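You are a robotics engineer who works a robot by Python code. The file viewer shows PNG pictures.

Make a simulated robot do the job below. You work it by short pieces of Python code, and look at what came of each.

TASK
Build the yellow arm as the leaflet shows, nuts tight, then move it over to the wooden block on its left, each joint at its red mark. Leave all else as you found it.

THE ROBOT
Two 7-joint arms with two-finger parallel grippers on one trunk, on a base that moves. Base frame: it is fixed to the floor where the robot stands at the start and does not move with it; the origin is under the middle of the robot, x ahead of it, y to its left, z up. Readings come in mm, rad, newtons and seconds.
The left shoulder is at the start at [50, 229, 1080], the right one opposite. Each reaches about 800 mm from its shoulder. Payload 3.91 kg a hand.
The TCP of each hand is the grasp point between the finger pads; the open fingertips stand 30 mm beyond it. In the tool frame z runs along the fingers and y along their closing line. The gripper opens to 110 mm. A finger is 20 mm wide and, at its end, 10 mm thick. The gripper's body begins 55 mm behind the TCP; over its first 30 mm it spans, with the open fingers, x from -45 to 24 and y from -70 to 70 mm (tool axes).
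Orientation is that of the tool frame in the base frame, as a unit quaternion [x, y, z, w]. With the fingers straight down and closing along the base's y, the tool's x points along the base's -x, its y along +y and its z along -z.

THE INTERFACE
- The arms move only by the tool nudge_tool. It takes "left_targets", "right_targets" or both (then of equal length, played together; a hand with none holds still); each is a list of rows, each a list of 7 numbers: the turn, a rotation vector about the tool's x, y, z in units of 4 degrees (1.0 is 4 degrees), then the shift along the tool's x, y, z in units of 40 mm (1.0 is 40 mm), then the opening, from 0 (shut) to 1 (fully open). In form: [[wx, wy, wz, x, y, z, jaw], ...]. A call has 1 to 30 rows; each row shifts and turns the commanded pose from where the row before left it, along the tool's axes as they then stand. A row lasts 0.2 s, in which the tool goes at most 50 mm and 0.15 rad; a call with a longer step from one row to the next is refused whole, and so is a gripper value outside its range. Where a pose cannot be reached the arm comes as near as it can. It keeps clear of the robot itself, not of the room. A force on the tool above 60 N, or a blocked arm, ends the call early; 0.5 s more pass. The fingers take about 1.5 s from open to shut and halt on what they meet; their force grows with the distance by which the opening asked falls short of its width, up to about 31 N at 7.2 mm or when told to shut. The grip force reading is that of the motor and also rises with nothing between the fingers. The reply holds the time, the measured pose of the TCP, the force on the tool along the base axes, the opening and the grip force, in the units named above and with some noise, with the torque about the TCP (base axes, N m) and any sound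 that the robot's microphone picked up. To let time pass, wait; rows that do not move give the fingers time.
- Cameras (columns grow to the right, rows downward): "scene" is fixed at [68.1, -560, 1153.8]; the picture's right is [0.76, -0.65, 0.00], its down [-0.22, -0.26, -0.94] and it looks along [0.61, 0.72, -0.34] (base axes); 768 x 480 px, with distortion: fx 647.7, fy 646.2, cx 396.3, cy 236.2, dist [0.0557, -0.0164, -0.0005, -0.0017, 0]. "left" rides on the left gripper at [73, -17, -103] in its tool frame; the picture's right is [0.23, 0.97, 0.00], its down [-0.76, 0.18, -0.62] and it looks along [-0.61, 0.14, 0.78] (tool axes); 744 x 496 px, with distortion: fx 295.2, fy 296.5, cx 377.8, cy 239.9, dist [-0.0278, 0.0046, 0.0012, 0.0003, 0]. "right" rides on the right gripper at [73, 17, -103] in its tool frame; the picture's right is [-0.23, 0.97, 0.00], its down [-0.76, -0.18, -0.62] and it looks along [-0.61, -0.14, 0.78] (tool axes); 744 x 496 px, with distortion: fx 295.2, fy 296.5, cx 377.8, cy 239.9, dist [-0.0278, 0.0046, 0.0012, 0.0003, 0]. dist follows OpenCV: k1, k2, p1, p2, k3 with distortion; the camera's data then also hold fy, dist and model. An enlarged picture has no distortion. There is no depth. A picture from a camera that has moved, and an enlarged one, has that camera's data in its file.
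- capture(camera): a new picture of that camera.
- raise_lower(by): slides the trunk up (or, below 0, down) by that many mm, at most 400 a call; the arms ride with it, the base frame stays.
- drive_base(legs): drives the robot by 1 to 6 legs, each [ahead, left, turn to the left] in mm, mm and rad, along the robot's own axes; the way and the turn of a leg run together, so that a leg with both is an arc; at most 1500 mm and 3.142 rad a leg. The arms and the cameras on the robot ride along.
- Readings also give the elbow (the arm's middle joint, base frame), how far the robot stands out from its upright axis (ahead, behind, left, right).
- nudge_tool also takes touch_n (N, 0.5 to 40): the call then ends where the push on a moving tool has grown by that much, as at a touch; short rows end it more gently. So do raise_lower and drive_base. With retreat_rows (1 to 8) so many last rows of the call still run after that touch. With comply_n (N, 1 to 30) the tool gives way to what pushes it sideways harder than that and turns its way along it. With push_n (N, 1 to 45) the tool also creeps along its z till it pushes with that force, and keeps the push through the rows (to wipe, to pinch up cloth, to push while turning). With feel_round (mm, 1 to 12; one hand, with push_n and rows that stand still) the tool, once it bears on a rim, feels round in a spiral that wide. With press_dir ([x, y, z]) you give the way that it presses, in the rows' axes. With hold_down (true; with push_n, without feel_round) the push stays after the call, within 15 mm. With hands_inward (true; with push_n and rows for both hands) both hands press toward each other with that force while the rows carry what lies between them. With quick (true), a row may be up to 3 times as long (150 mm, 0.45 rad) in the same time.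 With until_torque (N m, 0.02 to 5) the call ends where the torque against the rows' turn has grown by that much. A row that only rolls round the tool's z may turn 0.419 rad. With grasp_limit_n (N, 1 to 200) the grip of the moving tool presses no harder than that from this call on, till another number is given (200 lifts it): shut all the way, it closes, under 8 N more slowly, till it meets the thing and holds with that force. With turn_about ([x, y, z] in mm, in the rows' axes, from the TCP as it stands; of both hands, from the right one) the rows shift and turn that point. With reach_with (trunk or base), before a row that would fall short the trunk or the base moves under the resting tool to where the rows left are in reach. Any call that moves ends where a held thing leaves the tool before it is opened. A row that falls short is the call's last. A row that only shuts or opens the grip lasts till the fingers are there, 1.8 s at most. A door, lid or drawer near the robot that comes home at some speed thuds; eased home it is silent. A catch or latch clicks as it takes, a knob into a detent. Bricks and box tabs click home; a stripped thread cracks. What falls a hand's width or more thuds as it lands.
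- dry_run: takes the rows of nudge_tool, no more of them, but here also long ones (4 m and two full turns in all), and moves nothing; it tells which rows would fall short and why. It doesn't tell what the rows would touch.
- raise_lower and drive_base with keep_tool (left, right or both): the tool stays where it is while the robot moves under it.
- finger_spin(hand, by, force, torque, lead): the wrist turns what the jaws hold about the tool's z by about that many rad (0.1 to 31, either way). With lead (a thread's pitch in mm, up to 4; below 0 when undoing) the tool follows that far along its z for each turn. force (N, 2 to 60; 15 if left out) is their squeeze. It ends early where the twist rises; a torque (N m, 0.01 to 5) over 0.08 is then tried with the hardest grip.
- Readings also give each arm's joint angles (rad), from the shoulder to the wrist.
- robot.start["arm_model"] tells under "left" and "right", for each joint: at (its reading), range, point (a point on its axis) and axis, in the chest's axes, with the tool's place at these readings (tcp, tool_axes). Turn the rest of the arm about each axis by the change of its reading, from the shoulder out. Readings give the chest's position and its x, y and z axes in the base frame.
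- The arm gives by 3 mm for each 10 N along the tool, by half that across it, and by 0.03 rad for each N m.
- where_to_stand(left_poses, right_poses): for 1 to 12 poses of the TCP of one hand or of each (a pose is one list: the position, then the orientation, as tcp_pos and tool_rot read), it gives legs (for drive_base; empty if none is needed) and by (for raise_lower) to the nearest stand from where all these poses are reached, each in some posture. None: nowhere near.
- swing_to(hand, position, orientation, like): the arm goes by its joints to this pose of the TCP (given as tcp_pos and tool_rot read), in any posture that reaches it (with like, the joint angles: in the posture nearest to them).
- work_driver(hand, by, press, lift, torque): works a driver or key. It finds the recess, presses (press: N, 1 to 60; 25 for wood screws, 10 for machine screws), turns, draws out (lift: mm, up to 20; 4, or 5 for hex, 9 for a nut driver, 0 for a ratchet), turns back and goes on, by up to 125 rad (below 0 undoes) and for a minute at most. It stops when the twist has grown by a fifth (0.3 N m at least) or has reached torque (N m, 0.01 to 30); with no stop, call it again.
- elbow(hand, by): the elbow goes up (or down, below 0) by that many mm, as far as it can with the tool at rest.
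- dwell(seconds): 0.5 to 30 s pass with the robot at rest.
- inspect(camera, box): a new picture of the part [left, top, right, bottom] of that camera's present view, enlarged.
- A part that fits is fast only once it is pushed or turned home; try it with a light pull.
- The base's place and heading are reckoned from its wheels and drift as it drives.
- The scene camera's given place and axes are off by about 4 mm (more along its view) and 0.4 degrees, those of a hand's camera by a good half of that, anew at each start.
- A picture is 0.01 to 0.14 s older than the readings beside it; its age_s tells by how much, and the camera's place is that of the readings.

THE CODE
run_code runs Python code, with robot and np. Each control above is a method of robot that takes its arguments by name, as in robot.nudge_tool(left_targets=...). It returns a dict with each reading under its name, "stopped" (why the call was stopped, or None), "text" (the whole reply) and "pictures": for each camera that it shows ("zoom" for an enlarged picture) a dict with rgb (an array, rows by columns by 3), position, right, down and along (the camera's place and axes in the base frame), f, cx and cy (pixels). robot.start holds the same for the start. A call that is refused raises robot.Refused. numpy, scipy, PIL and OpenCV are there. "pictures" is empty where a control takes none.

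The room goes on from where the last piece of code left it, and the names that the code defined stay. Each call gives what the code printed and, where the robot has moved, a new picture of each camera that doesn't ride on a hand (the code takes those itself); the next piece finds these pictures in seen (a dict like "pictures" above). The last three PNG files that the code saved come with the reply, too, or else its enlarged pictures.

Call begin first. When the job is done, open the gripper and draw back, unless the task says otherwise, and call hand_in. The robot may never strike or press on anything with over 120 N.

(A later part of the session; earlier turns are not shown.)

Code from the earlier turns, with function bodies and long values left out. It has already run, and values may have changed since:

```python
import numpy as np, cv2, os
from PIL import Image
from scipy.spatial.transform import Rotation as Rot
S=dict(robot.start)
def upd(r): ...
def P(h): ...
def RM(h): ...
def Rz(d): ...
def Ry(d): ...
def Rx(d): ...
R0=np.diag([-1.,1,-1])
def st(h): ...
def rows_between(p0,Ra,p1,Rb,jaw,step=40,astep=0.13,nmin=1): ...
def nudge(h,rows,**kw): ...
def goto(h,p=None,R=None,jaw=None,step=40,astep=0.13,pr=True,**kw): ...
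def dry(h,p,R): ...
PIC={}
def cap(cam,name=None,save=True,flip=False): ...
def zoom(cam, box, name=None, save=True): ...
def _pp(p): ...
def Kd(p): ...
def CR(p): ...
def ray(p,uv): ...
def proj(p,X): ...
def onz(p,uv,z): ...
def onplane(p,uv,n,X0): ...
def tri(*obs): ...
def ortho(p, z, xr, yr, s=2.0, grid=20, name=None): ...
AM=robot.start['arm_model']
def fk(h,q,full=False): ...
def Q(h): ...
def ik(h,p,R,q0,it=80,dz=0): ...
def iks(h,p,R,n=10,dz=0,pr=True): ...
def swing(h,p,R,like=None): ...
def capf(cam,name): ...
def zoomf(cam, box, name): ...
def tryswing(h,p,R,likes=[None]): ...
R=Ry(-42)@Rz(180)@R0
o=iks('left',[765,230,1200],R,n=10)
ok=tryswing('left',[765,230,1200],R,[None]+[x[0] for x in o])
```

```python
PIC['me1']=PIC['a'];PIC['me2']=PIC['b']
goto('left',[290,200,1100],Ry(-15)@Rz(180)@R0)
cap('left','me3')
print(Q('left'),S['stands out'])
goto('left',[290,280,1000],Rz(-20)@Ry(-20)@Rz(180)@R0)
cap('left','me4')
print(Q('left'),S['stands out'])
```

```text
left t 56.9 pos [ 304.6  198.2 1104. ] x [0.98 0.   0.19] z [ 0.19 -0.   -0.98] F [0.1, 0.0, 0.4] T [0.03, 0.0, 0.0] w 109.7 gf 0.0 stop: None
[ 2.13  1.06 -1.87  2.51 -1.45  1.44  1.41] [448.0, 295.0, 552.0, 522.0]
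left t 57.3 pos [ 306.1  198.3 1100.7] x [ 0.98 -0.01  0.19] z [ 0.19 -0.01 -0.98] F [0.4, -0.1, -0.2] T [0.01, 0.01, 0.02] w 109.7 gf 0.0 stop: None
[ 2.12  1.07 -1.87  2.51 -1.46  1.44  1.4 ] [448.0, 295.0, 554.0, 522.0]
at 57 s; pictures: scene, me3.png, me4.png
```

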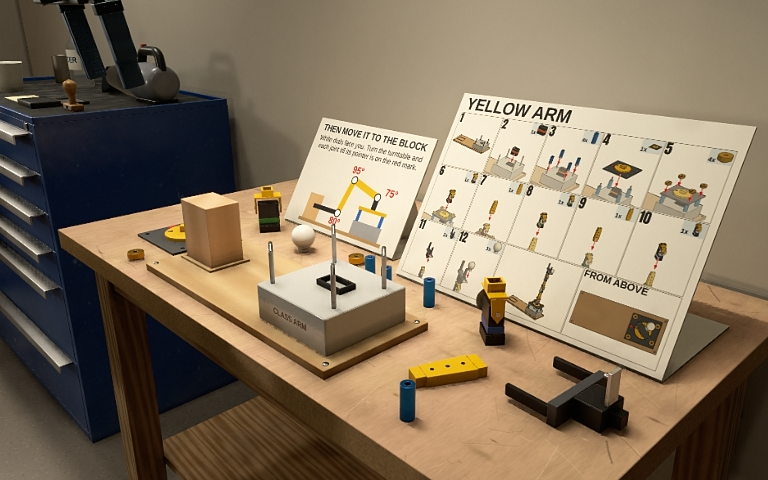

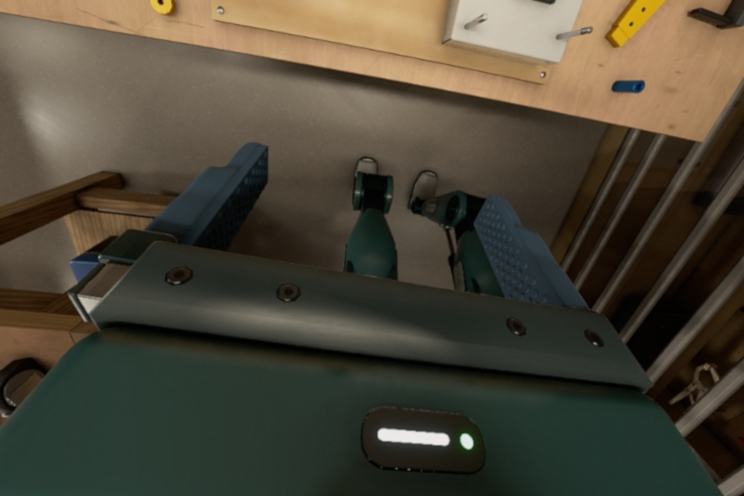

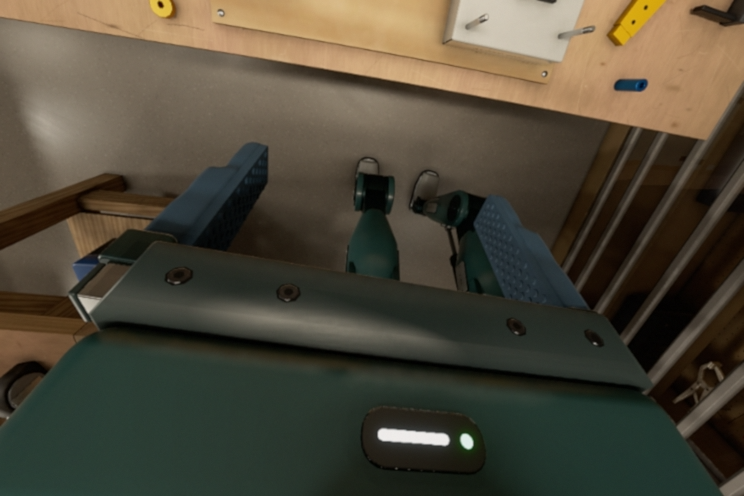

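```python
print('toe L',onz('me3',(367,158),20),'toe R',onz('me3',(430,171),20))
print('knee L',tri(('me3',(373,190)),('me1',(361,153))))
print('knee R',tri(('me3',(462,208)),('me1',(441,172))))
print('pelvis',tri(('me2',(420,160)),('me1',(388,265))))
for uv in [(411,192),(408,240),(408,265)]:
    print(uv,onplane('me2',uv,[0,1,0],[0,0,0]))
print('cupboard floor line',onz('me3',(608,125),0),onz('me3',(550,250),0))
print('bench leg',onz('me3',(122,176),0),onz('me1',(245,122),0),onz('me1',(152,107),0))
print('cupboard r0', [onz('r1',uv,0) for uv in [(255,135),(215,240)]])
ortho('me3',0,(-500,700),(-1000,1200),0.5,100,'a');
ortho('r1',0,(300,1500),(-1200,200),0.6,100,'b');
ortho('l2',0,(300,1500),(300,1800),0.6,100,'c');
```

```text
toe L [107.78 140.63  20.  ] toe R [ 111.28 -124.99   20.  ]
knee L (array([120.92, 137.15, 459.24]), array([2.32, 2.32]))
knee R (array([ 118.63, -128.06,  458.96]), array([6.97, 6.97]))
pelvis (array([173.98,  54.92, 926.28]), array([0.25, 0.25]))
(411, 192) [-71.28   0.   854.83]
(408, 240) [-51.9    0.   984.56]
(408, 265) [ -30.27    0.   1046.79]
cupboard floor line [ 448.48 -794.85    0.  ] [-140.32 -839.54    0.  ]
bench leg [-172.37 1105.24    0.  ] [-135.74  682.88   -0.  ] [-157.34 1103.04    0.  ]
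cupboard r0 [array([ 669.53, -777.17,    0.  ]), array([ 1131.15, -1254.96,     0.  ])]
at 57 s; pictures: a.png, b.png, c.png
```

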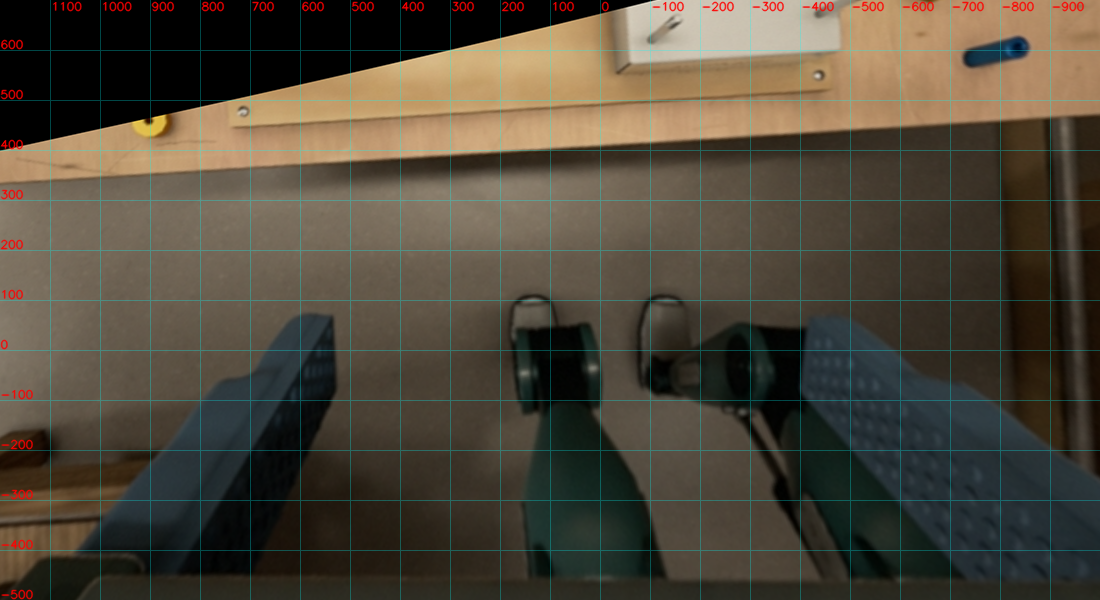

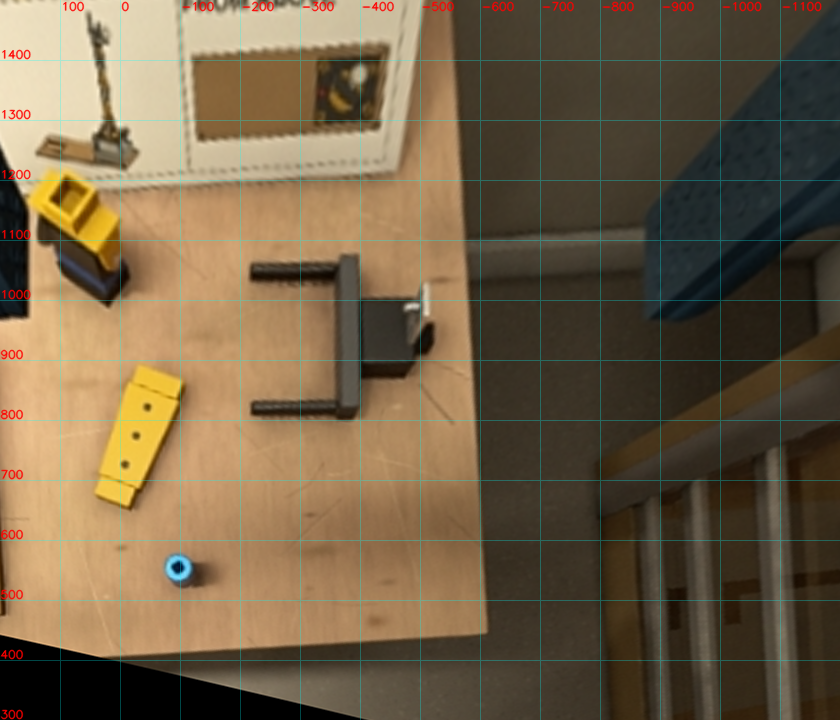

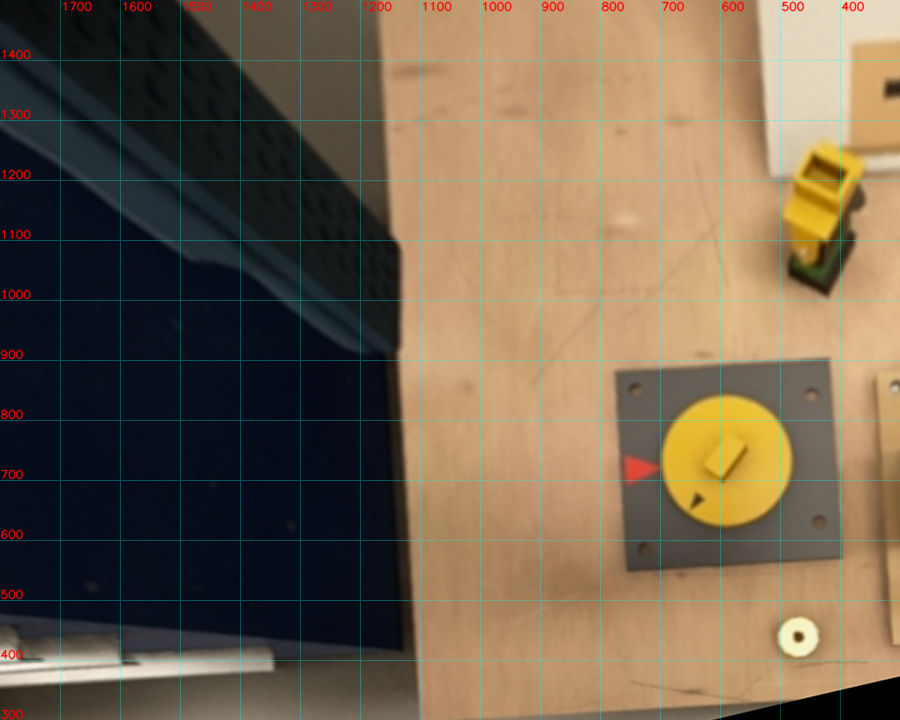

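```python
print(Q('left'),Q('right'),S['chest position'])
dry('left',[50,620,1150],Rz(180)@R0)
dry('right',[50,-560,1200],Rz(-90)@R0)
print(ik('right',[50,-560,1200],Rz(-90)@R0,Q('right')))
```

```text
[ 2.12  1.07 -1.87  2.51 -1.46  1.44  1.4 ] [-0.39  2.31  0.8   1.65 -0.87  1.74 -2.56] [0.2, 0.5, 1227.5]
left hand would fall short: row 1, 2, 3, 4, 5 (row 1: joint 4 at its end (1 is at the shoulder); short by 97.0 mm and 0.035 rad; another posture of the arm reaches the last pose; with reach_with the robot looks for a place from which the rows are in reach)
every row is in reach
(array([ 0.5 ,  2.57,  1.46,  0.03, -2.04,  1.09, -3.  ]), np.float64(1223.7126785680907), np.float64(0.0))
at 57 s; pictures: scene
```

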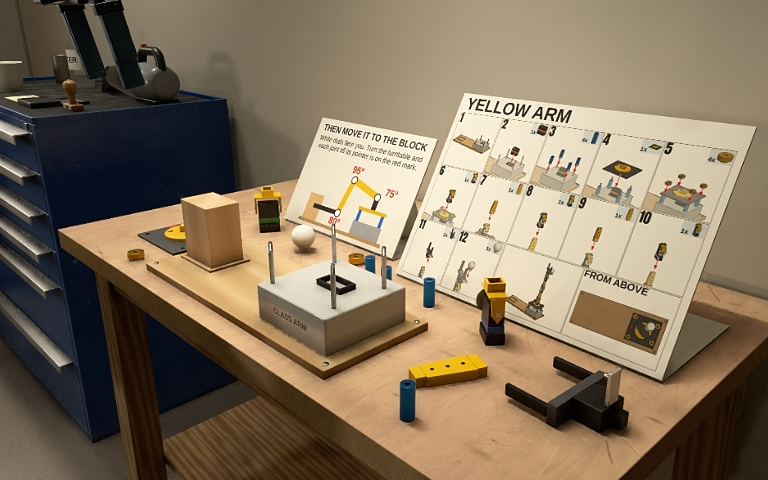

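```python
goto('left',[420,330,1150],Rz(180)@R0)
goto('left',[330,600,1150],Rz(180)@R0)
goto('left',[20,660,1150],Rz(180)@R0)
print(Q('left'),S['left_elbow'],S['stands out'])
goto('right',[250,-540,1200],Rz(-45)@R0)
goto('right',[20,-590,1200],Rz(-90)@R0)
print(Q('right'),S['right_elbow'],S['stands out'])
cap('left','a')
```

```text
left t 58.7 pos [ 418.   332.2 1149.5] x [1. 0. 0.] z [ 0. -0. -1.] F [0.4, 0.3, -0.7] T [0.03, -0.02, 0.01] w 109.7 gf 0.2 stop: None
left t 60.8 pos [ 328.7  600.6 1150.2] x [1. 0. 0.] z [ 0.  0. -1.] F [0.0, -0.7, 0.5] T [-0.01, 0.01, -0.01] w 109.7 gf 0.0 stop: None
left t 62.9 pos [  22.2  657.9 1153.3] x [ 1. -0. -0.] z [ 0.    0.01 -1.  ] F [-0.8, -0.2, 0.2] T [0.04, 0.0, -0.03] w 109.7 gf 0.2 stop: None
[ 1.38  2.47 -1.23  1.66 -1.41  1.77 -0.78] [-173.8, 436.6, 1280.8] [448.0, 295.0, 727.0, 523.0]
right t 65.0 pos [ 248.5 -542.2 1200.3] x [-0.71  0.71 -0.  ] z [ 0.01  0.   -1.  ] F [0.1, 0.0, -0.6] T [-0.01, 0.0, 0.02] w 110.1 gf 0.1 stop: None
right t 66.9 pos [  21.2 -587.2 1203.4] x [0. 1. 0.] z [-0.  0. -1.] F [-0.1, 0.4, -0.8] T [0.01, 0.06, 0.02] w 110.1 gf 0.0 stop: None
[ 1.4   2.56 -1.03  1.86 -1.29  1.95 -2.18] [-194.0, -412.3, 1276.9] [295.0, 295.0, 727.0, 635.0]
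at 67 s; pictures: scene, a.png
```

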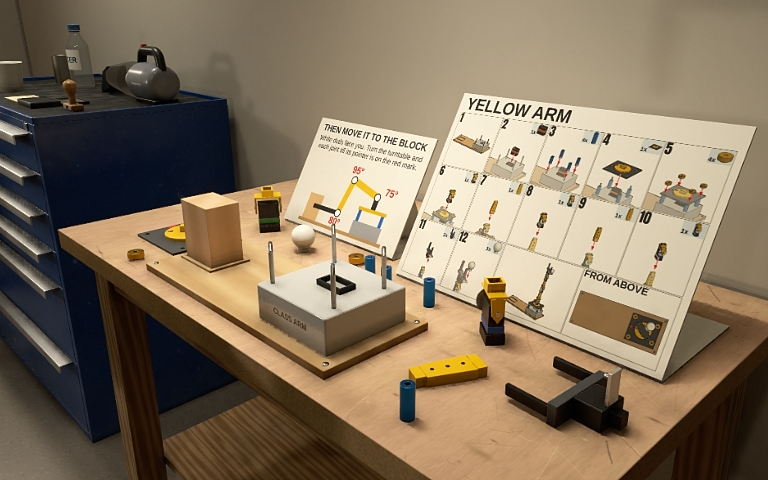

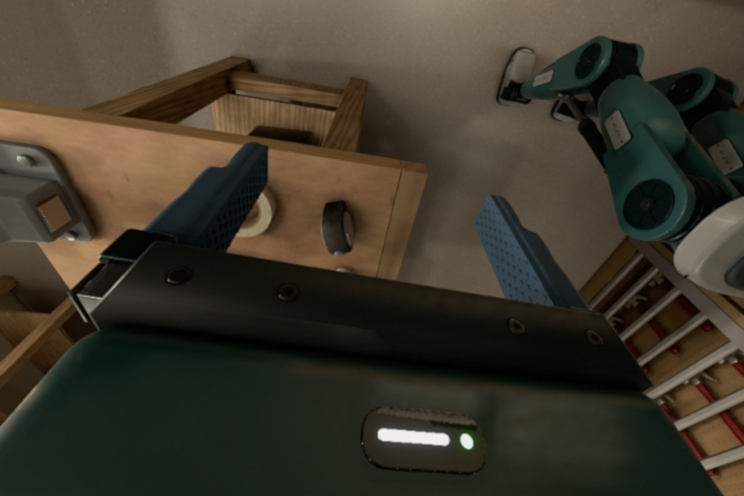

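```python
def drive(legs,**kw):
    t0=S['t'];r=upd(robot.drive_base(legs=[[float(x) for x in l] for l in legs],**kw))
    print('drive',legs,'dt %.1f'%(S['t']-t0),S['robot x, y, heading'],'chest',S['chest position'],'stop',r['stopped'],[l for l in r['text'].split('\n') if not any(l.startswith(k) for k in S.keys())])
    return r
upd(robot.dwell(seconds=0.5))
drive([[-60,0,0]]);drive([[60,0,0]]);r=drive([[60,0,0]])
print(r['text'])
```

```text
drive [[-60, 0, 0]] dt 1.2 [-56.2, 1.4, -0.001] chest [-59.4, 1.5, 1226.1] stop None []
drive [[60, 0, 0]] dt 1.3 [0.7, -1.5, 0.001] chest [2.3, -0.8, 1226.9] stop None []
drive [[60, 0, 0]] dt 1.3 [61.1, 2.3, -0.006] chest [60.4, 0.2, 1226.0] stop None []
t: 71.2
left_tcp_pos: [83.0, 656.6, 1152.5]
left_tool_rot: [1.0, 0.0, -0.002, -0.003]
left_contact_force: [1.0, 0.5, 0.3]
left_wrist_torque: [-0.01, -0.01, -0.02]
left_grip_width: 109.7
left_finger_force: 0.0
left_joint angles: [1.372, 2.464, -1.22, 1.648, -1.401, 1.777, -0.773]
left_elbow: [-116.5, 435.0, 1276.6]
right_tcp_pos: [82.1, -587.8, 1202.8]
right_tool_rot: [0.707, 0.708, -0.003, -0.002]
right_contact_force: [0.0, 0.2, -1.0]
right_wrist_torque: [0.02, -0.02, 0.01]
right_grip_width: 110.1
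right_finger_force: 0.1
right_joint angles: [1.4, 2.56, -1.035, 1.861, -1.295, 1.951, -2.182]
right_elbow: [-138.1, -413.4, 1275.3]
trunk travel left (down, up): [-446.0, 57.0]
robot x, y, heading: [61.1, 2.3, -0.006]
stands out: [295.0, 295.0, 727.0, 635.0]
chest position: [60.4, 0.2, 1226.0]
chest axes: [[1.0, 0.0007, -0.0008], [-0.0007, 1.0, 0.0], [0.0008, 0.0, 1.0]]
at 71 s; pictures: scene
```

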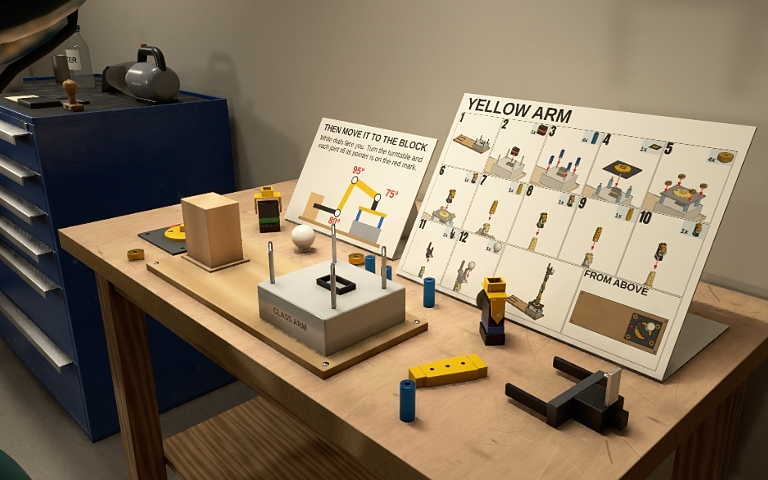

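```python
for i in range(4):
    t0=S['t'];r=drive([[20,0,0]])
    if r['stopped'] or S['t']-t0>1.5: break
```

```text
drive [[20, 0, 0]] dt 0.7 [82.7, -0.9, 0.001] chest [84.9, -0.7, 1225.9] stop None []
drive [[20, 0, 0]] dt 1.3 [100.9, 0.7, 0.002] chest [100.1, -0.6, 1225.4] stop None []
drive [[20, 0, 0]] dt 1.1 [117.4, 0.9, 0.002] chest [121.3, -1.1, 1225.9] stop None []
drive [[20, 0, 0]] dt 1.2 [140.3, -1.2, -0.002] chest [142.2, 0.7, 1225.2] stop None []
at 75 s; pictures: scene
```

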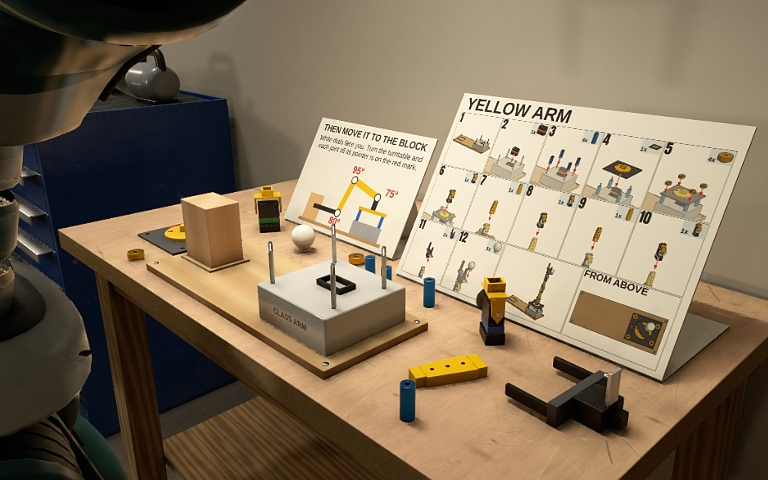

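```python
drive([[-140,0,0]])
goto('left',[200,600,1100],Rz(90)@R0)
goto('left',[200,560,950],Rz(30)@Ry(-10)@R0)
print(Q('left'),S['left_elbow'])
dry('left',[220,520,720],Rz(10)@Ry(-25)@R0)
```

```text
drive [[-140, 0, 0]] dt 1.8 [-4.2, -1.7, 0.002] chest [1.2, -1.7, 1225.9] stop None []
left t 80.3 pos [ 200.7  598.8 1099.8] x [ 0. -1. -0.] z [ 0.  0. -1.] F [0.5, -0.4, 0.1] T [0.01, 0.04, -0.02] w 109.7 gf 0.1 stop: None
left t 82.6 pos [199.  560.6 950. ] x [-0.85 -0.49 -0.17] z [ 0.15  0.08 -0.99] F [-0.3, 0.1, 0.3] T [0.0, 0.02, 0.02] w 109.7 gf 0.1 stop: None
[ 1.41  2.16 -1.8   2.05 -1.74  1.05 -2.69] [-104.8, 495.0, 1243.9]
left hand would fall short: row 3 (row 3: joint 3, 5 at its end (1 is at the shoulder); short by 50.0 mm and 0.087 rad; another posture of the arm reaches the last pose; with reach_with the robot looks for a place from which the rows are in reach)
at 83 s; pictures: scene
```

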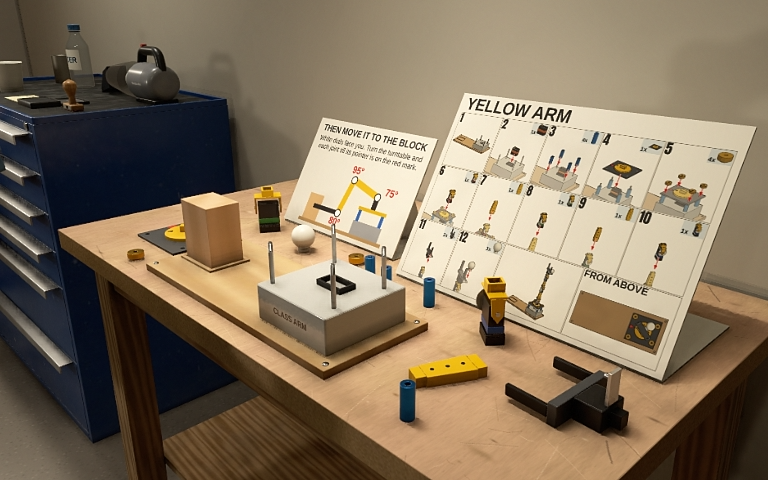

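```python
goto('left',[190,540,800],Rz(15)@Ry(-5)@R0)
capf('left','u1')
goto('left',[210,700,830],Rz(30)@Ry(-5)@R0)
capf('left','u2')
print(Q('left'),S['left_elbow'])
```

```text
left t 84.4 pos [192.1 539.8 799.9] x [-0.96 -0.26 -0.09] z [ 0.08  0.03 -1.  ] F [0.7, 0.7, 0.2] T [0.0, -0.01, 0.0] w 109.7 gf 0.1 stop: None
left t 89.0 pos [209.8 700.9 830.8] x [-0.86 -0.5  -0.09] z [ 0.08  0.04 -1.  ] F [-0.2, 0.4, 1.0] T [0.0, 0.01, 0.0] w 109.7 gf 0.0 stop: None
[-1.18  2.02 -0.56  1.18 -2.63 -0.56 -1.09] [169.5, 509.9, 1257.4]
at 89 s; pictures: scene, u1.png, u2.png
```

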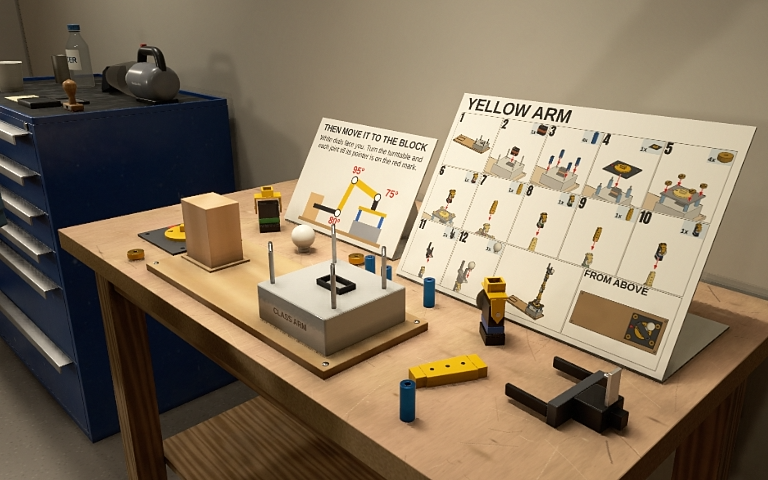

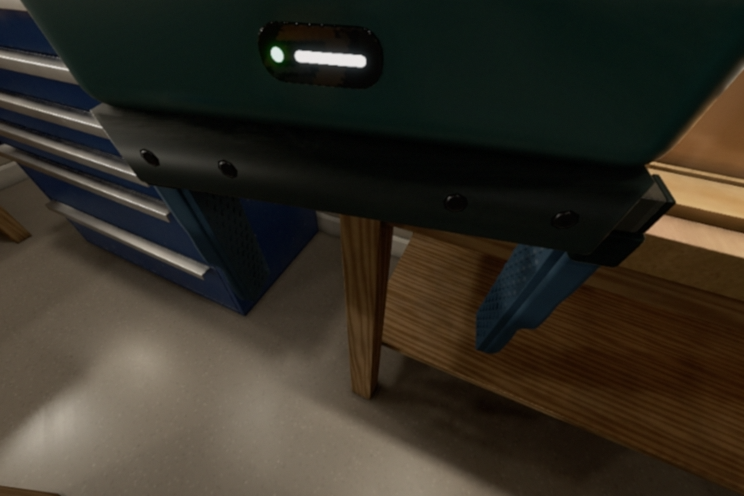

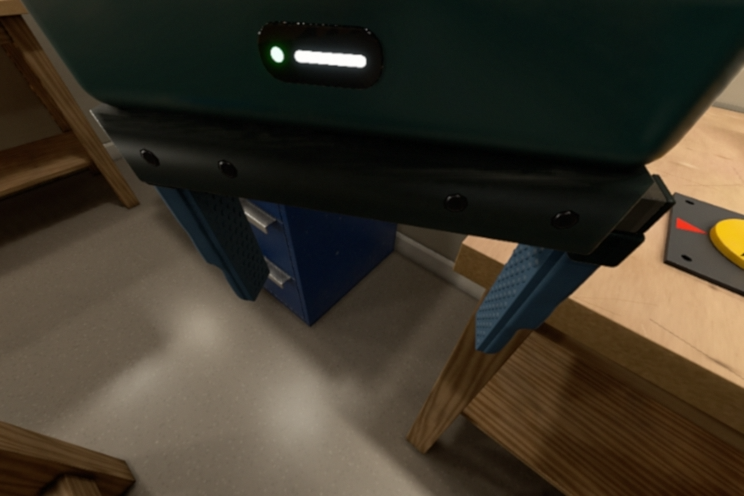

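```python
F=lambda u,v:(743-u,495-v)
print('shelf corner',tri(('u1',F(383,341)),('u2',F(464,411))))
print('leg foot',onz('u1',F(368,399),0),onz('u2',F(422,453),0),onz('u1',F(353,394),0))
print('cab corner',onz('u1',F(245,315),0),onz('u2',F(311,326),0),onz('u2',F(394,250),0))
z=tri(('u1',F(383,341)),('u2',F(464,411)))[0][2]
print(onz('u1',F(740,478),z),onz('u1',F(560,412),z))
```

```text
shelf corner (array([419.71, 607.91, 292.53]), array([2.39, 2.39]))
leg foot [378.19 619.59   0.  ] [378.77 617.58   0.  ] [369.79 664.48   0.  ]
cab corner [ 419.71 1129.58    0.  ] [ 419.6  1125.06   -0.  ] [ 912.18 1152.95   -0.  ]
[472.85 -39.66 292.53] [443.16 245.03 292.53]
at 89 s; pictures: none, as the robot has not moved
```

```python
from scipy.optimize import least_squares
_AX={h:[np.array(a,float)/np.linalg.norm(a) for a in AM[h]['axis']] for h in AM}
_PT={h:[np.array(a,float) for a in AM[h]['point']] for h in AM}
def _rod(a,t):
    K=np.array([[0,-a[2],a[1]],[a[2],0,-a[0]],[-a[1],a[0],0]]);return np.eye(3)+np.sin(t)*K+(1-np.cos(t))*K@K
def fk(h,q,full=False,chest=None):
    m=AM[h];R=np.eye(3);t=np.zeros(3);pts=[];axs=[]
    for i in range(7):
        a=_AX[h][i];p=_PT[h][i]
        pts.append(R@p+t);axs.append(R@a)
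        Ri=_rod(a,q[i]-m['at'][i])
        t=t+R@(p-Ri@p);R=R@Ri
    if chest is None: C=np.array(S['chest axes'],float).T;c=np.array(S['chest position'],float)
    else: c=np.array(chest[:3],float);C=Rz(chest[3])
    T=np.array(m['tool_axes'],float).T
    pos=C@(R@np.array(m['tcp'])+t)+c;Rt=C@R@T
    if full: return pos,Rt,[C@p+c for p in pts],[C@a for a in axs]
    return pos,Rt
def ik(h,p,R,q0,it=60,dz=0,chest=None,wq=0.01):
    lo,hi=np.array(AM[h]['range']).T;q0=np.clip(np.array(q0,float),lo+1e-3,hi-1e-3);p=np.array(p,float)-[0,0,dz]
    def f(q):
        pos,Rt=fk(h,q,chest=chest)
        return np.r_[(p-pos)/300,Rot.from_matrix(R@Rt.T).as_rotvec(),wq*(q-q0)]
    q=least_squares(f,q0,bounds=(lo,hi),max_nfev=it).x
    e=f(q);err=300*np.linalg.norm(e[:6])
    return q,err,np.minimum(q-lo,hi-q).min()
goto('left',[230,680,1080],Rz(60)@R0)
goto('left',[400,400,1100],Rz(90)@R0)
print(Q('left'))
goto('left',[480,60,1000],Rz(90)@R0)
print(Q('left'),S['left_elbow'])
```

```text
left t 91.5 pos [ 227.8  680.3 1078. ] x [-0.5  -0.86  0.  ] z [-0. -0. -1.] F [0.4, -0.5, -0.8] T [0.0, 0.01, -0.01] w 109.7 gf 0.0 stop: None
left t 92.2 pos [ 244.5  656.4 1081.3] x [-0.47 -0.89 -0.  ] z [ 0.  0. -1.] F [-0.6, -1.0, -0.6] T [0.03, 0.02, -0.01] w 109.7 gf 0.1 stop: None
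[-0.53  2.57 -1.1   1.5  -2.84 -0.93 -0.27]
left t 92.6 pos [ 244.1  657.1 1077.3] x [-0.47 -0.89 -0.  ] z [ 0.  0. -1.] F [-0.2, 0.1, 0.1] T [-0.02, 0.02, -0.01] w 109.7 gf 0.1 stop: None
[-0.53  2.57 -1.1   1.51 -2.84 -0.93 -0.27] [181.6, 410.0, 1433.9]
at 93 s; pictures: scene
```

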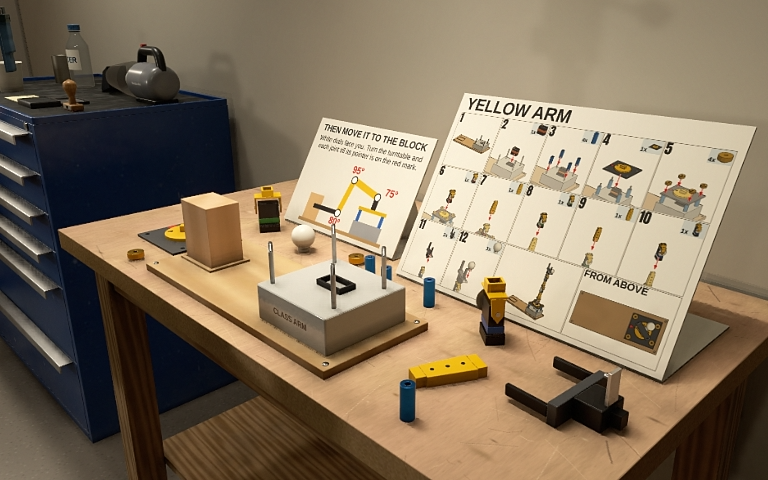

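```python
print(S['text'])
STD=set(robot.start.keys())
def extra(r):
    out=[]
    for l in r['text'].split('\n'):
        k=l.split(':')[0]
        if k in STD or 'joints allow a turn' in k: continue
        out.append(l)
    return out
def st(h):
    R=RM(h)
    print(h[0].upper(),'t',S['t'],'p',P(h),'x',R[:,0].round(3),'z',R[:,2].round(3),'F',S[h+'_contact_force'],'T',S[h+'_wrist_torque'],'w',S[h+'_grip_width'],'gf',S[h+'_finger_force'],'q',Q(h),*( ['STOP:',S['stopped']] if S.get('stopped') else []),*extra(S))
o=iks('left',[450,300,1120],Rz(90)@R0,n=8)
tryswing('left',[450,300,1120],Rz(90)@R0,[[1.8,0.6,-1.5,1.7,-1.4,1.5,-0.5],None])
```

```text
t: 92.6
left_tcp_pos: [244.1, 657.1, 1077.3]
left_tool_rot: [-0.517, 0.856, 0.0, 0.002]
left_contact_force: [-0.2, 0.1, 0.1]
left_wrist_torque: [-0.02, 0.02, -0.01]
left_grip_width: 109.7
left_finger_force: 0.1
left_joint angles: [-0.531, 2.567, -1.101, 1.506, -2.838, -0.929, -0.265]
left_elbow: [181.6, 410.0, 1433.9]
left hand out of reach, approached as far as the arm can: row 1 (row 1: joint 2, 5 at its end (1 is at the shoulder); short by 36.0 mm and 0.035 rad)
right_tcp_pos: [19.6, -589.0, 1202.6]
right_tool_rot: [0.706, 0.708, -0.003, -0.003]
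right_contact_force: [-0.5, 0.0, 0.4]
right_wrist_torque: [-0.01, 0.0, -0.01]
right_grip_width: 110.1
right_finger_force: 0.1
right_joint angles: [1.396, 2.555, -1.021, 1.854, -1.292, 1.962, -2.18]
right_elbow: [-196.4, -415.8, 1276.2]
left joints allow a turn about the tool's z of: [2.618, -3.142]
trunk travel left (down, up): [-441.0, 62.0]
robot x, y, heading: [-4.5, -1.7, 0.002]
stands out: [312.0, 295.0, 704.0, 635.0]
chest position: [-0.9, -2.4, 1221.6]
chest axes: [[1.0, -0.0006, -0.0002], [0.0006, 1.0, 0.0], [0.0002, 0.0, 1.0]]
   [ 2.5   0.8  -2.57  1.77 -1.01  1.27 -1.  ] margin 0.00 elbow [ 197.18  441.84 1389.71]
   [ 1.31  0.96 -0.94  1.77 -1.64  2.01 -0.82] margin 0.00 elbow [ 236.87  471.28 1184.07]
   [ 2.45 -0.4   2.48  1.77 -2.35 -1.1   0.78] margin 0.00 elbow [ 247.    116.55 1434.37]
   [-0.75  2.25  0.75  1.77  2.02 -1.37  2.2 ] margin 0.32 elbow [ 199.98  459.2  1361.78]
   [-0.86  2.19  0.91  1.77 -1.2   1.45 -0.91] margin 0.30 elbow [ 203.15  469.69 1338.63]
L t 98.0 p [ 448.7  299.7 1120.4] x [-0.01 -1.   -0.  ] z [ 0.  0. -1.] F [0.1, -0.5, -0.3] T [0.01, -0.02, -0.02] w 109.7 gf 0.1 q [ 2.04  1.02 -1.9   1.77 -1.32  1.6  -0.86]
  q [ 2.04  1.02 -1.9   1.77 -1.32  1.6  -0.86]
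at 98 s; pictures: scene
```

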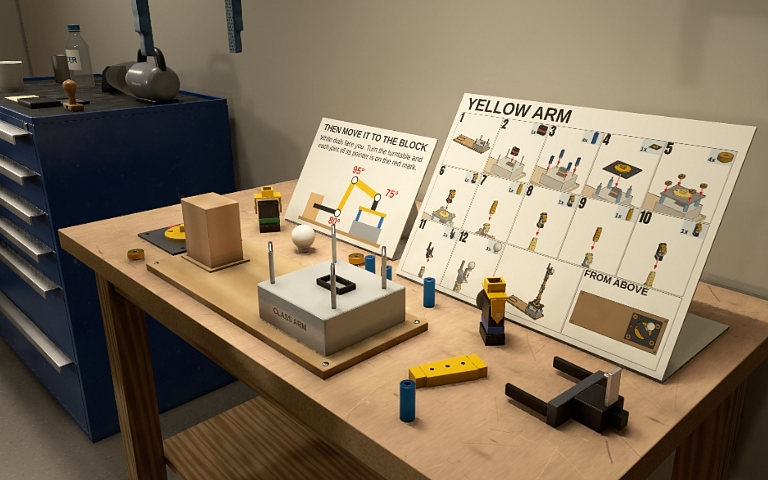

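```python
upd(robot.raise_lower(by=-150))
goto('left',[560,220,900],Rz(90)@R0)
pos,Rt,pts,axs=fk('left',Q('left'),True)
W=pts[5];fa=axs[4]
print(W,fa,axs[5])
uv=proj('s0',W);print(uv,proj('s0',W+fa*250))
p=zoom('scene',[uv[0]-260,uv[1]-90,uv[0]+100,uv[1]+135],'a')
im=p['rgb'].copy()
for d in range(0,301,20):
    X=W+fa*d
    v=np.cross(fa,X-p['position']);v/=np.linalg.norm(v)
    for rr in [-50,-40,-30,0,30,40,50]:
        u=proj(p,X+v*rr);cv2.circle(im,(int(u[0]),int(u[1])),1,(255,0,0) if abs(rr)!=40 else (0,255,255),-1)
for d in range(0,191,20):
    X=W+Rt[:,2]*d
    v=np.cross(Rt[:,2],X-p['position']);v/=np.linalg.norm(v)
    for rr in [-50,-40,-30,0,30,40,50]:
        u=proj(p,X+v*rr);cv2.circle(im,(int(u[0]),int(u[1])),1,(255,0,0) if abs(rr)!=40 else (0,255,255),-1)
Image.fromarray(im).save('b.png')
```

```text
L t 101.7 p [559.9 221.6 898. ] x [ 0.01 -1.    0.  ] z [-0. -0. -1.] F [-1.0, -0.3, 0.1] T [0.04, 0.02, -0.01] w 109.7 gf 0.2 q [ 1.79  0.59 -1.89  1.29 -1.34  1.44 -0.92]
[ 560.59  221.08 1087.86] [-0.79  0.6   0.13] [ 0.61  0.8  -0.  ]
[300.02  55.84] [106.55  28.12]
Traceback (most recent call last):
  File "code41", line 8, in <module>
    p=zoom('scene',[uv[0]-260,uv[1]-90,uv[0]+100,uv[1]+135],'a')
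  File "code8", line 10, in zoom
    r=robot.inspect(camera=cam, box=[int(b) for b in box])
Refused: -34 is not a number from 0 to 480
at 102 s; pictures: scene
```

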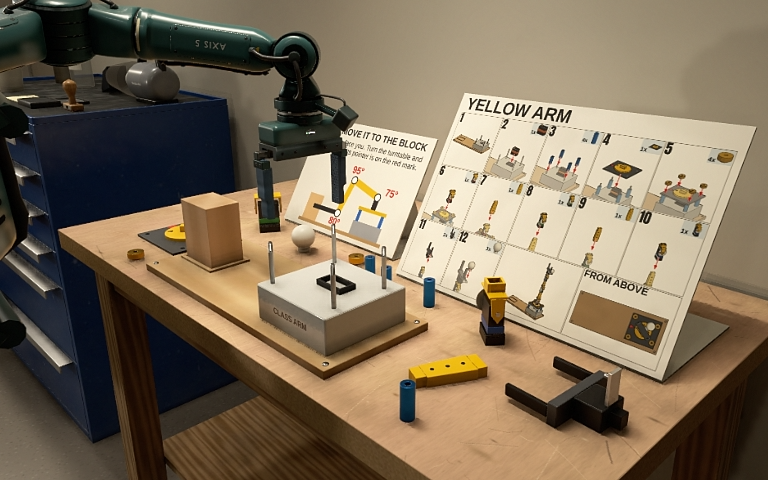

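```python
def zoom(cam, box, name=None, save=True):
    Wd,Hd=(768,480) if cam=='scene' else (744,496)
    b=[int(np.clip(box[0],0,Wd)),int(np.clip(box[1],0,Hd)),int(np.clip(box[2],0,Wd)),int(np.clip(box[3],0,Hd))]
    p=robot.inspect(camera=cam, box=b)['pictures']['zoom']
    if name:
        PIC[name]=p
        if save: Image.fromarray(p['rgb']).save(name+'.png')
    return p
p=zoom('scene',[100,0,400,187],'a')
im=p['rgb'].copy()
for A,ax,L in [(W,fa,301),(W,Rt[:,2],191)]:
  for d in range(0,L,20):
    X=A+ax*d
    v=np.cross(ax,X-p['position']);v/=np.linalg.norm(v)
    for rr in [-50,-40,-30,0,30,40,50]:
        u=proj(p,X+v*rr);cv2.circle(im,(int(u[0]),int(u[1])),1,(255,0,0) if abs(rr)!=40 else (0,255,255),-1)
Image.fromarray(im).save('b.png')
```

```text
at 102 s; pictures: a.png, b.png
```

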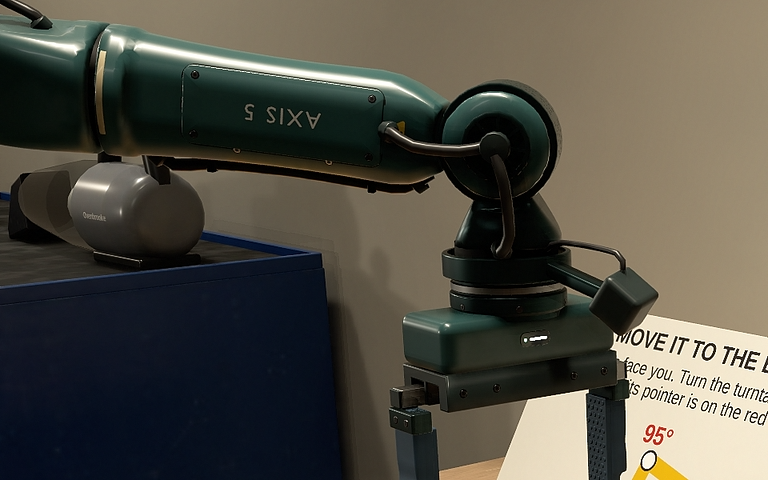

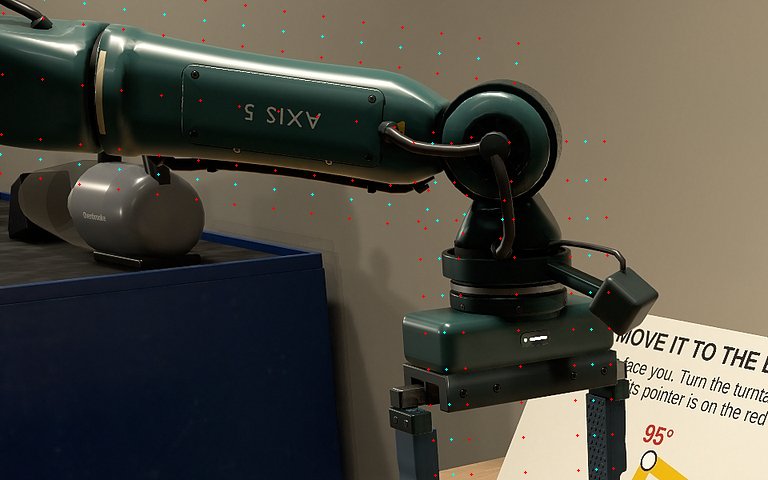

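```python
bTL=tri(('s0',(465,93)),('bk2',(307,177)),('bk1z',(345,303)));print(bTL)
bTR=tri(('s0',(756,126)),('bk2',(641,227)),('bk1',(739,252)),('l1',(12,353)));print(bTR)
sTL=tri(('s0',(324,118)),('bk2',(12,160)),('bk1',(132,188)));print(sTL)
sTR=tri(('s0',(437,139)),('bk1z',(173,335)));print(sTR)
bTL,bTR,sTL,sTR=[x[0] for x in (bTL,bTR,sTL,sTR)]
print('nutA',onz('bk1z',(82,223),772),'nutB',onz('bk1z',(227,218),772))
print('servo shaft',tri(('bk1z',(395,258)),('bk2',(381,173))))
print('red top',tri(('bk1z',(586,241)),('bk2',(438,166))))
print('link',onz('bk1z',(648,297),774),onz('bk2',(468,188),774))
print('table back',onz('bk2',(0,77),760),onz('bk2',(537,165),760))
def segd(a,b,c,d):
    t=np.linspace(0,1,40)[:,None];X=a+(b-a)*t;u=d-c;s=np.clip((X-c)@u/(u@u),0,1)[:,None]
    return np.linalg.norm(X-(c+s*u),axis=1).min()
def clear(h,q,chest=None):
    pos,Rt,pts,axs=fk(h,q,True,chest);W=pts[5];E=W+axs[4]*300*(1 if (pts[3]-W)@axs[4]>0 else -1)
    return min(segd(W,E,bTL,bTR),segd(W,E,sTL,sTR)),min(segd(W,pos,bTL,bTR),segd(W,pos,sTL,sTR))
def best(h,p,R,chest,q0):
    lo,hi=np.array(AM[h]['range']).T;p=np.array(p,float)
    def f(q):
        pos,Rt,pts,axs=fk(h,q,True,chest)
        return np.r_[(p-pos)/300,Rot.from_matrix(R@Rt.T).as_rotvec(),0.01*(1500-pts[3][2])/300,0.002*(q-q0)]
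    q=least_squares(f,np.clip(q0,lo+.01,hi-.01),bounds=(lo,hi),max_nfev=100).x
    return q,300*np.linalg.norm(f(q)[:6])
for nm,p in [('servo',[913,36,812]),('red',[925,-52,850]),('link',[920,-145,793]),('nutB',[915,150,793]),('nutA',[897,240,793])]:
    for tilt in [0,5,10,15]:
        ch=[160,p[1]-10,1280,-74]
        q,e=best('left',p,Ry(-tilt)@Rz(90)@R0,ch,np.array([0,1.9,0,0.8,0,0.8,0]))
        print(nm,tilt,q,'err %.1f'%e,np.array(clear('left',q,ch)))
```

```text
(array([ 817.2 ,  148.11, 1025.87]), array([5.82, 2.92, 3.31]))
(array([ 841.63, -269.4 , 1024.61]), array([4.45, 2.85, 3.82, 6.72]))
(array([786.36, 496.72, 944.46]), array([4.36, 2.19, 2.51]))
(array([805.43, 196.88, 948.3 ]), array([5.33, 5.33]))
nutA [894.2  236.73 772.  ] nutB [916.61 147.65 772.  ]
servo shaft (array([906.99,  44.36, 799.81]), array([0.88, 0.88]))
red top (array([923.07, -44.48, 857.2 ]), array([0.74, 0.74]))
link [ 924.19 -146.2   774.  ] [ 924.01 -140.65  774.  ]
table back [948.69 732.5  760.  ] [1013.28 -298.16  760.  ]
servo 0 [ 0.42  1.34 -1.46  0.68 -0.77  0.81 -1.29] err 0.1 [46.6  92.07]
servo 5 [ 0.31  1.4  -1.34  0.83 -0.9   0.67 -1.16] err 0.0 [39.77 76.45]
servo 10 [ 0.18  1.44 -1.23  0.95 -1.05  0.54 -1.01] err 0.0 [30.04 62.01]
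servo 15 [ 0.07  1.46 -1.14  1.04 -1.26  0.43 -0.79] err 0.0 [18.23 49.96]
red 0 [ 0.34  1.42 -1.27  0.75 -0.88  0.88 -1.24] err 0.1 [74.94 95.87]
red 5 [ 0.12  1.48 -1.06  0.89 -0.98  0.74 -1.13] err 0.0 [67.06 80.3 ]
red 10 [-0.12  1.52 -0.86  1.   -1.08  0.6  -1.  ] err 0.0 [56.33 64.06]
red 15 [-0.39  1.56 -0.65  1.1  -1.2   0.47 -0.83] err 0.0 [43.28 47.53]
link 0 [ 0.44  1.2  -1.51  0.44 -0.68  0.87 -1.4 ] err 0.1 [23.79 95.12]
link 5 [ 0.42  1.3  -1.51  0.66 -0.76  0.69 -1.28] err 0.1 [21.94 81.05]
link 10 [ 0.36  1.35 -1.45  0.8  -0.9   0.54 -1.13] err 0.0 [13.93 69.06]
link 15 [ 0.29  1.39 -1.39  0.91 -1.11  0.42 -0.92] err 0.0 [ 3.65 60.57]
nutB 0 [ 0.44  1.24 -1.52  0.52 -0.68  0.84 -1.37] err 0.1 [ 38.63 106.63]
nutB 5 [ 0.4   1.32 -1.49  0.71 -0.79  0.67 -1.25] err 0.1 [36.94 92.1 ]
nutB 10 [ 0.33  1.37 -1.42  0.85 -0.94  0.53 -1.09] err 0.0 [31.01 79.28]
nutB 15 [ 0.26  1.4  -1.36  0.95 -1.16  0.41 -0.87] err 0.0 [23.73 69.25]
nutA 0 [ 0.39  1.33 -1.47  0.73 -0.76  0.74 -1.27] err 0.1 [94.45 94.08]
nutA 5 [ 0.3   1.38 -1.38  0.87 -0.9   0.6  -1.13] err 0.0 [83.08 80.28]
nutA 10 [ 0.21  1.42 -1.3   0.98 -1.07  0.48 -0.95] err 0.0 [69.07 65.87]
nutA 15 [ 0.13  1.44 -1.24  1.06 -1.33  0.37 -0.7 ] err 0.0 [53.43 50.95]
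at 102 s; pictures: none, as the robot has not moved
```

```python
CAMP={'left':np.array([73,-17,-103.]),'right':np.array([73,17,-103.])}
def cam_in_tool(h):
    p=cap(h,None);R=RM(h);return R.T@(p['position']-P(h)),R.T@CR(p)
upd(robot.dwell(seconds=0.5))
CT={h:cam_in_tool(h) for h in ['left','right']};print(CT)
def lookpose(h,X,R,d,uv=(375,90)):
    v=CT[h][1]@np.array([(uv[0]-377.8)/295.2,(uv[1]-239.9)/296.5,1]);v/=np.linalg.norm(v)
    return np.array(X,float)-R@v*d-R@CT[h][0]
CAL={'left':[],'right':[]}
def calview(h):
    upd(robot.dwell(seconds=0.5))
    a=zoom(h,[190,0,560,246]);CAL[h].append(dict(pic=a,p=P(h),R=RM(h),q=Q(h)))
goto('left',[500,250,1000],Rz(90)@R0)
upd(robot.raise_lower(by=60))
X=[560,230,765]
for yaw,tx,ty,d in [(90,0,0,300),(50,0,0,330),(10,0,0,300),(10,0,-15,330),(10,20,5,330),(40,-20,0,340),(130,0,0,300),(170,0,0,310),(180,0,-25,330),(180,20,-15,340),(180,-20,-15,350),(220,0,-15,320)]:
    R=Rx(tx)@Ry(ty)@Rz(yaw)@R0;p=lookpose('left',X,R,d)
    if p[2]<940: p[2]=940
    goto('left',p,R);calview('left')
ims=[cv2.resize(c['pic']['rgb'],(372,248)) for c in CAL['left']]
Image.fromarray(np.vstack([np.hstack(ims[i:i+4]) for i in range(0,12,4)])).save('a.png')
```

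```text
{'left': (array([  73.85,  -18.53, -103.17]), array([[ 0.23, -0.76, -0.61],
       [ 0.97,  0.18,  0.14],
       [ 0.  , -0.62,  0.78]])), 'right': (array([  72.27,   17.64, -102.05]), array([[-0.23, -0.76, -0.61],
       [ 0.97, -0.18, -0.14],
       [-0.  , -0.62,  0.78]]))}
L t 103.5 p [ 500.   248.6 1002.6] x [-0. -1. -0.] z [ 0.  0. -1.] F [-0.9, 1.0, -1.1] T [0.0, 0.03, 0.02] w 109.7 gf 0.1 q [ 2.04  0.77 -1.86  1.53 -1.25  1.63 -0.86]
L t 106.0 p [551.2 241.5 953.3] x [-0.01 -1.    0.  ] z [-0. -0. -1.] F [0.0, -0.8, -0.4] T [0.02, 0.0, -0.01] w 109.7 gf 0.1 q [ 1.79  0.66 -1.91  1.34 -1.35  1.42 -0.94]
L t 108.1 p [561.7 243.3 986.4] x [-0.64 -0.77  0.  ] z [-0.  0. -1.] F [-0.4, 0.2, -1.1] T [-0.02, 0.03, -0.01] w 109.7 gf 0.0 q [ 1.8   0.64 -1.83  1.27 -1.36  1.52 -1.66]
L t 110.3 p [574.4 240.3 954.2] x [-0.98 -0.17  0.01] z [-0.01  0.   -1.  ] F [0.4, -0.7, 0.3] T [0.01, -0.03, 0.0] w 109.7 gf 0.1 q [ 1.73  0.6  -1.82  1.2  -1.39  1.48 -2.39]
L t 111.8 p [507.4 237.9 980.3] x [-0.95 -0.17 -0.26] z [ 0.27 -0.   -0.96] F [-0.5, 0.8, 0.4] T [0.0, 0.05, 0.0] w 109.7 gf 0.2 q [ 1.87  0.89 -1.86  1.81 -1.62  1.31 -2.05]
L t 113.6 p [586.2 163.3 973. ] x [-0.98 -0.19  0.02] z [-0.08  0.34 -0.94] F [0.0, -0.9, 0.0] T [0.01, 0.01, 0.03] w 109.7 gf 0.0 q [ 1.75  0.18 -1.92  0.89 -1.46  1.73 -2.31]
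L t 116.0 p [558.6 318.3 980.6] x [-0.76 -0.61  0.22] z [-0.01 -0.34 -0.94] F [0.8, 0.8, 0.6] T [0.0, -0.02, 0.0] w 109.7 gf 0.1 q [ 1.68  0.85 -1.67  1.15 -1.16  1.49 -2.16]
L t 119.5 p [546.6 232.8 952.4] x [ 0.65 -0.76 -0.  ] z [-0.  0. -1.] F [0.3, -0.3, -0.8] T [0.01, -0.05, -0.02] w 109.7 gf 0.1 q [ 1.82  0.65 -1.94  1.36 -1.33  1.41 -0.21]
L t 121.6 p [548.3 227.3 967.2] x [ 0.98 -0.17  0.  ] z [-0. -0. -1.] F [0.4, 0.0, 0.1] T [0.0, 0.0, -0.02] w 109.7 gf 0.1 q [ 1.86  0.63 -1.97  1.36 -1.29  1.41  0.48]
L t 123.5 p [457.2 222.6 959.3] x [0.9  0.   0.43] z [ 0.43  0.   -0.9 ] F [-0.2, -0.9, -0.4] T [0.0, -0.04, 0.01] w 109.7 gf 0.0 q [ 2.02  0.96 -2.1   2.14 -1.87  1.14  1.24]
L t 125.0 p [493.3 148.9 971.8] x [ 0.97 -0.08  0.24] z [ 0.25  0.33 -0.91] F [-1.5, 0.8, -0.2] T [0.02, -0.02, 0.03] w 109.7 gf 0.0 q [ 1.99  0.42 -2.06  1.75 -1.6   1.45  1.21]
L t 127.1 p [495.5 304.7 981.6] x [0.97 0.09 0.24] z [ 0.26 -0.33 -0.91] F [-0.1, 0.2, -0.3] T [0.03, -0.02, 0.01] w 109.7 gf 0.1 q [ 1.92  1.18 -1.94  1.75 -1.28  1.1   0.55]
L t 129.2 p [499.7 217.6 966.8] x [0.74 0.65 0.2 ] z [ 0.26  0.   -0.97] F [-0.3, 0.5, -0.3] T [0.03, -0.04, -0.01] w 109.7 gf 0.1 q [ 1.99  0.81 -2.05  1.84 -1.56  1.19  1.7 ]
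at 130 s; pictures: scene, a.png
```

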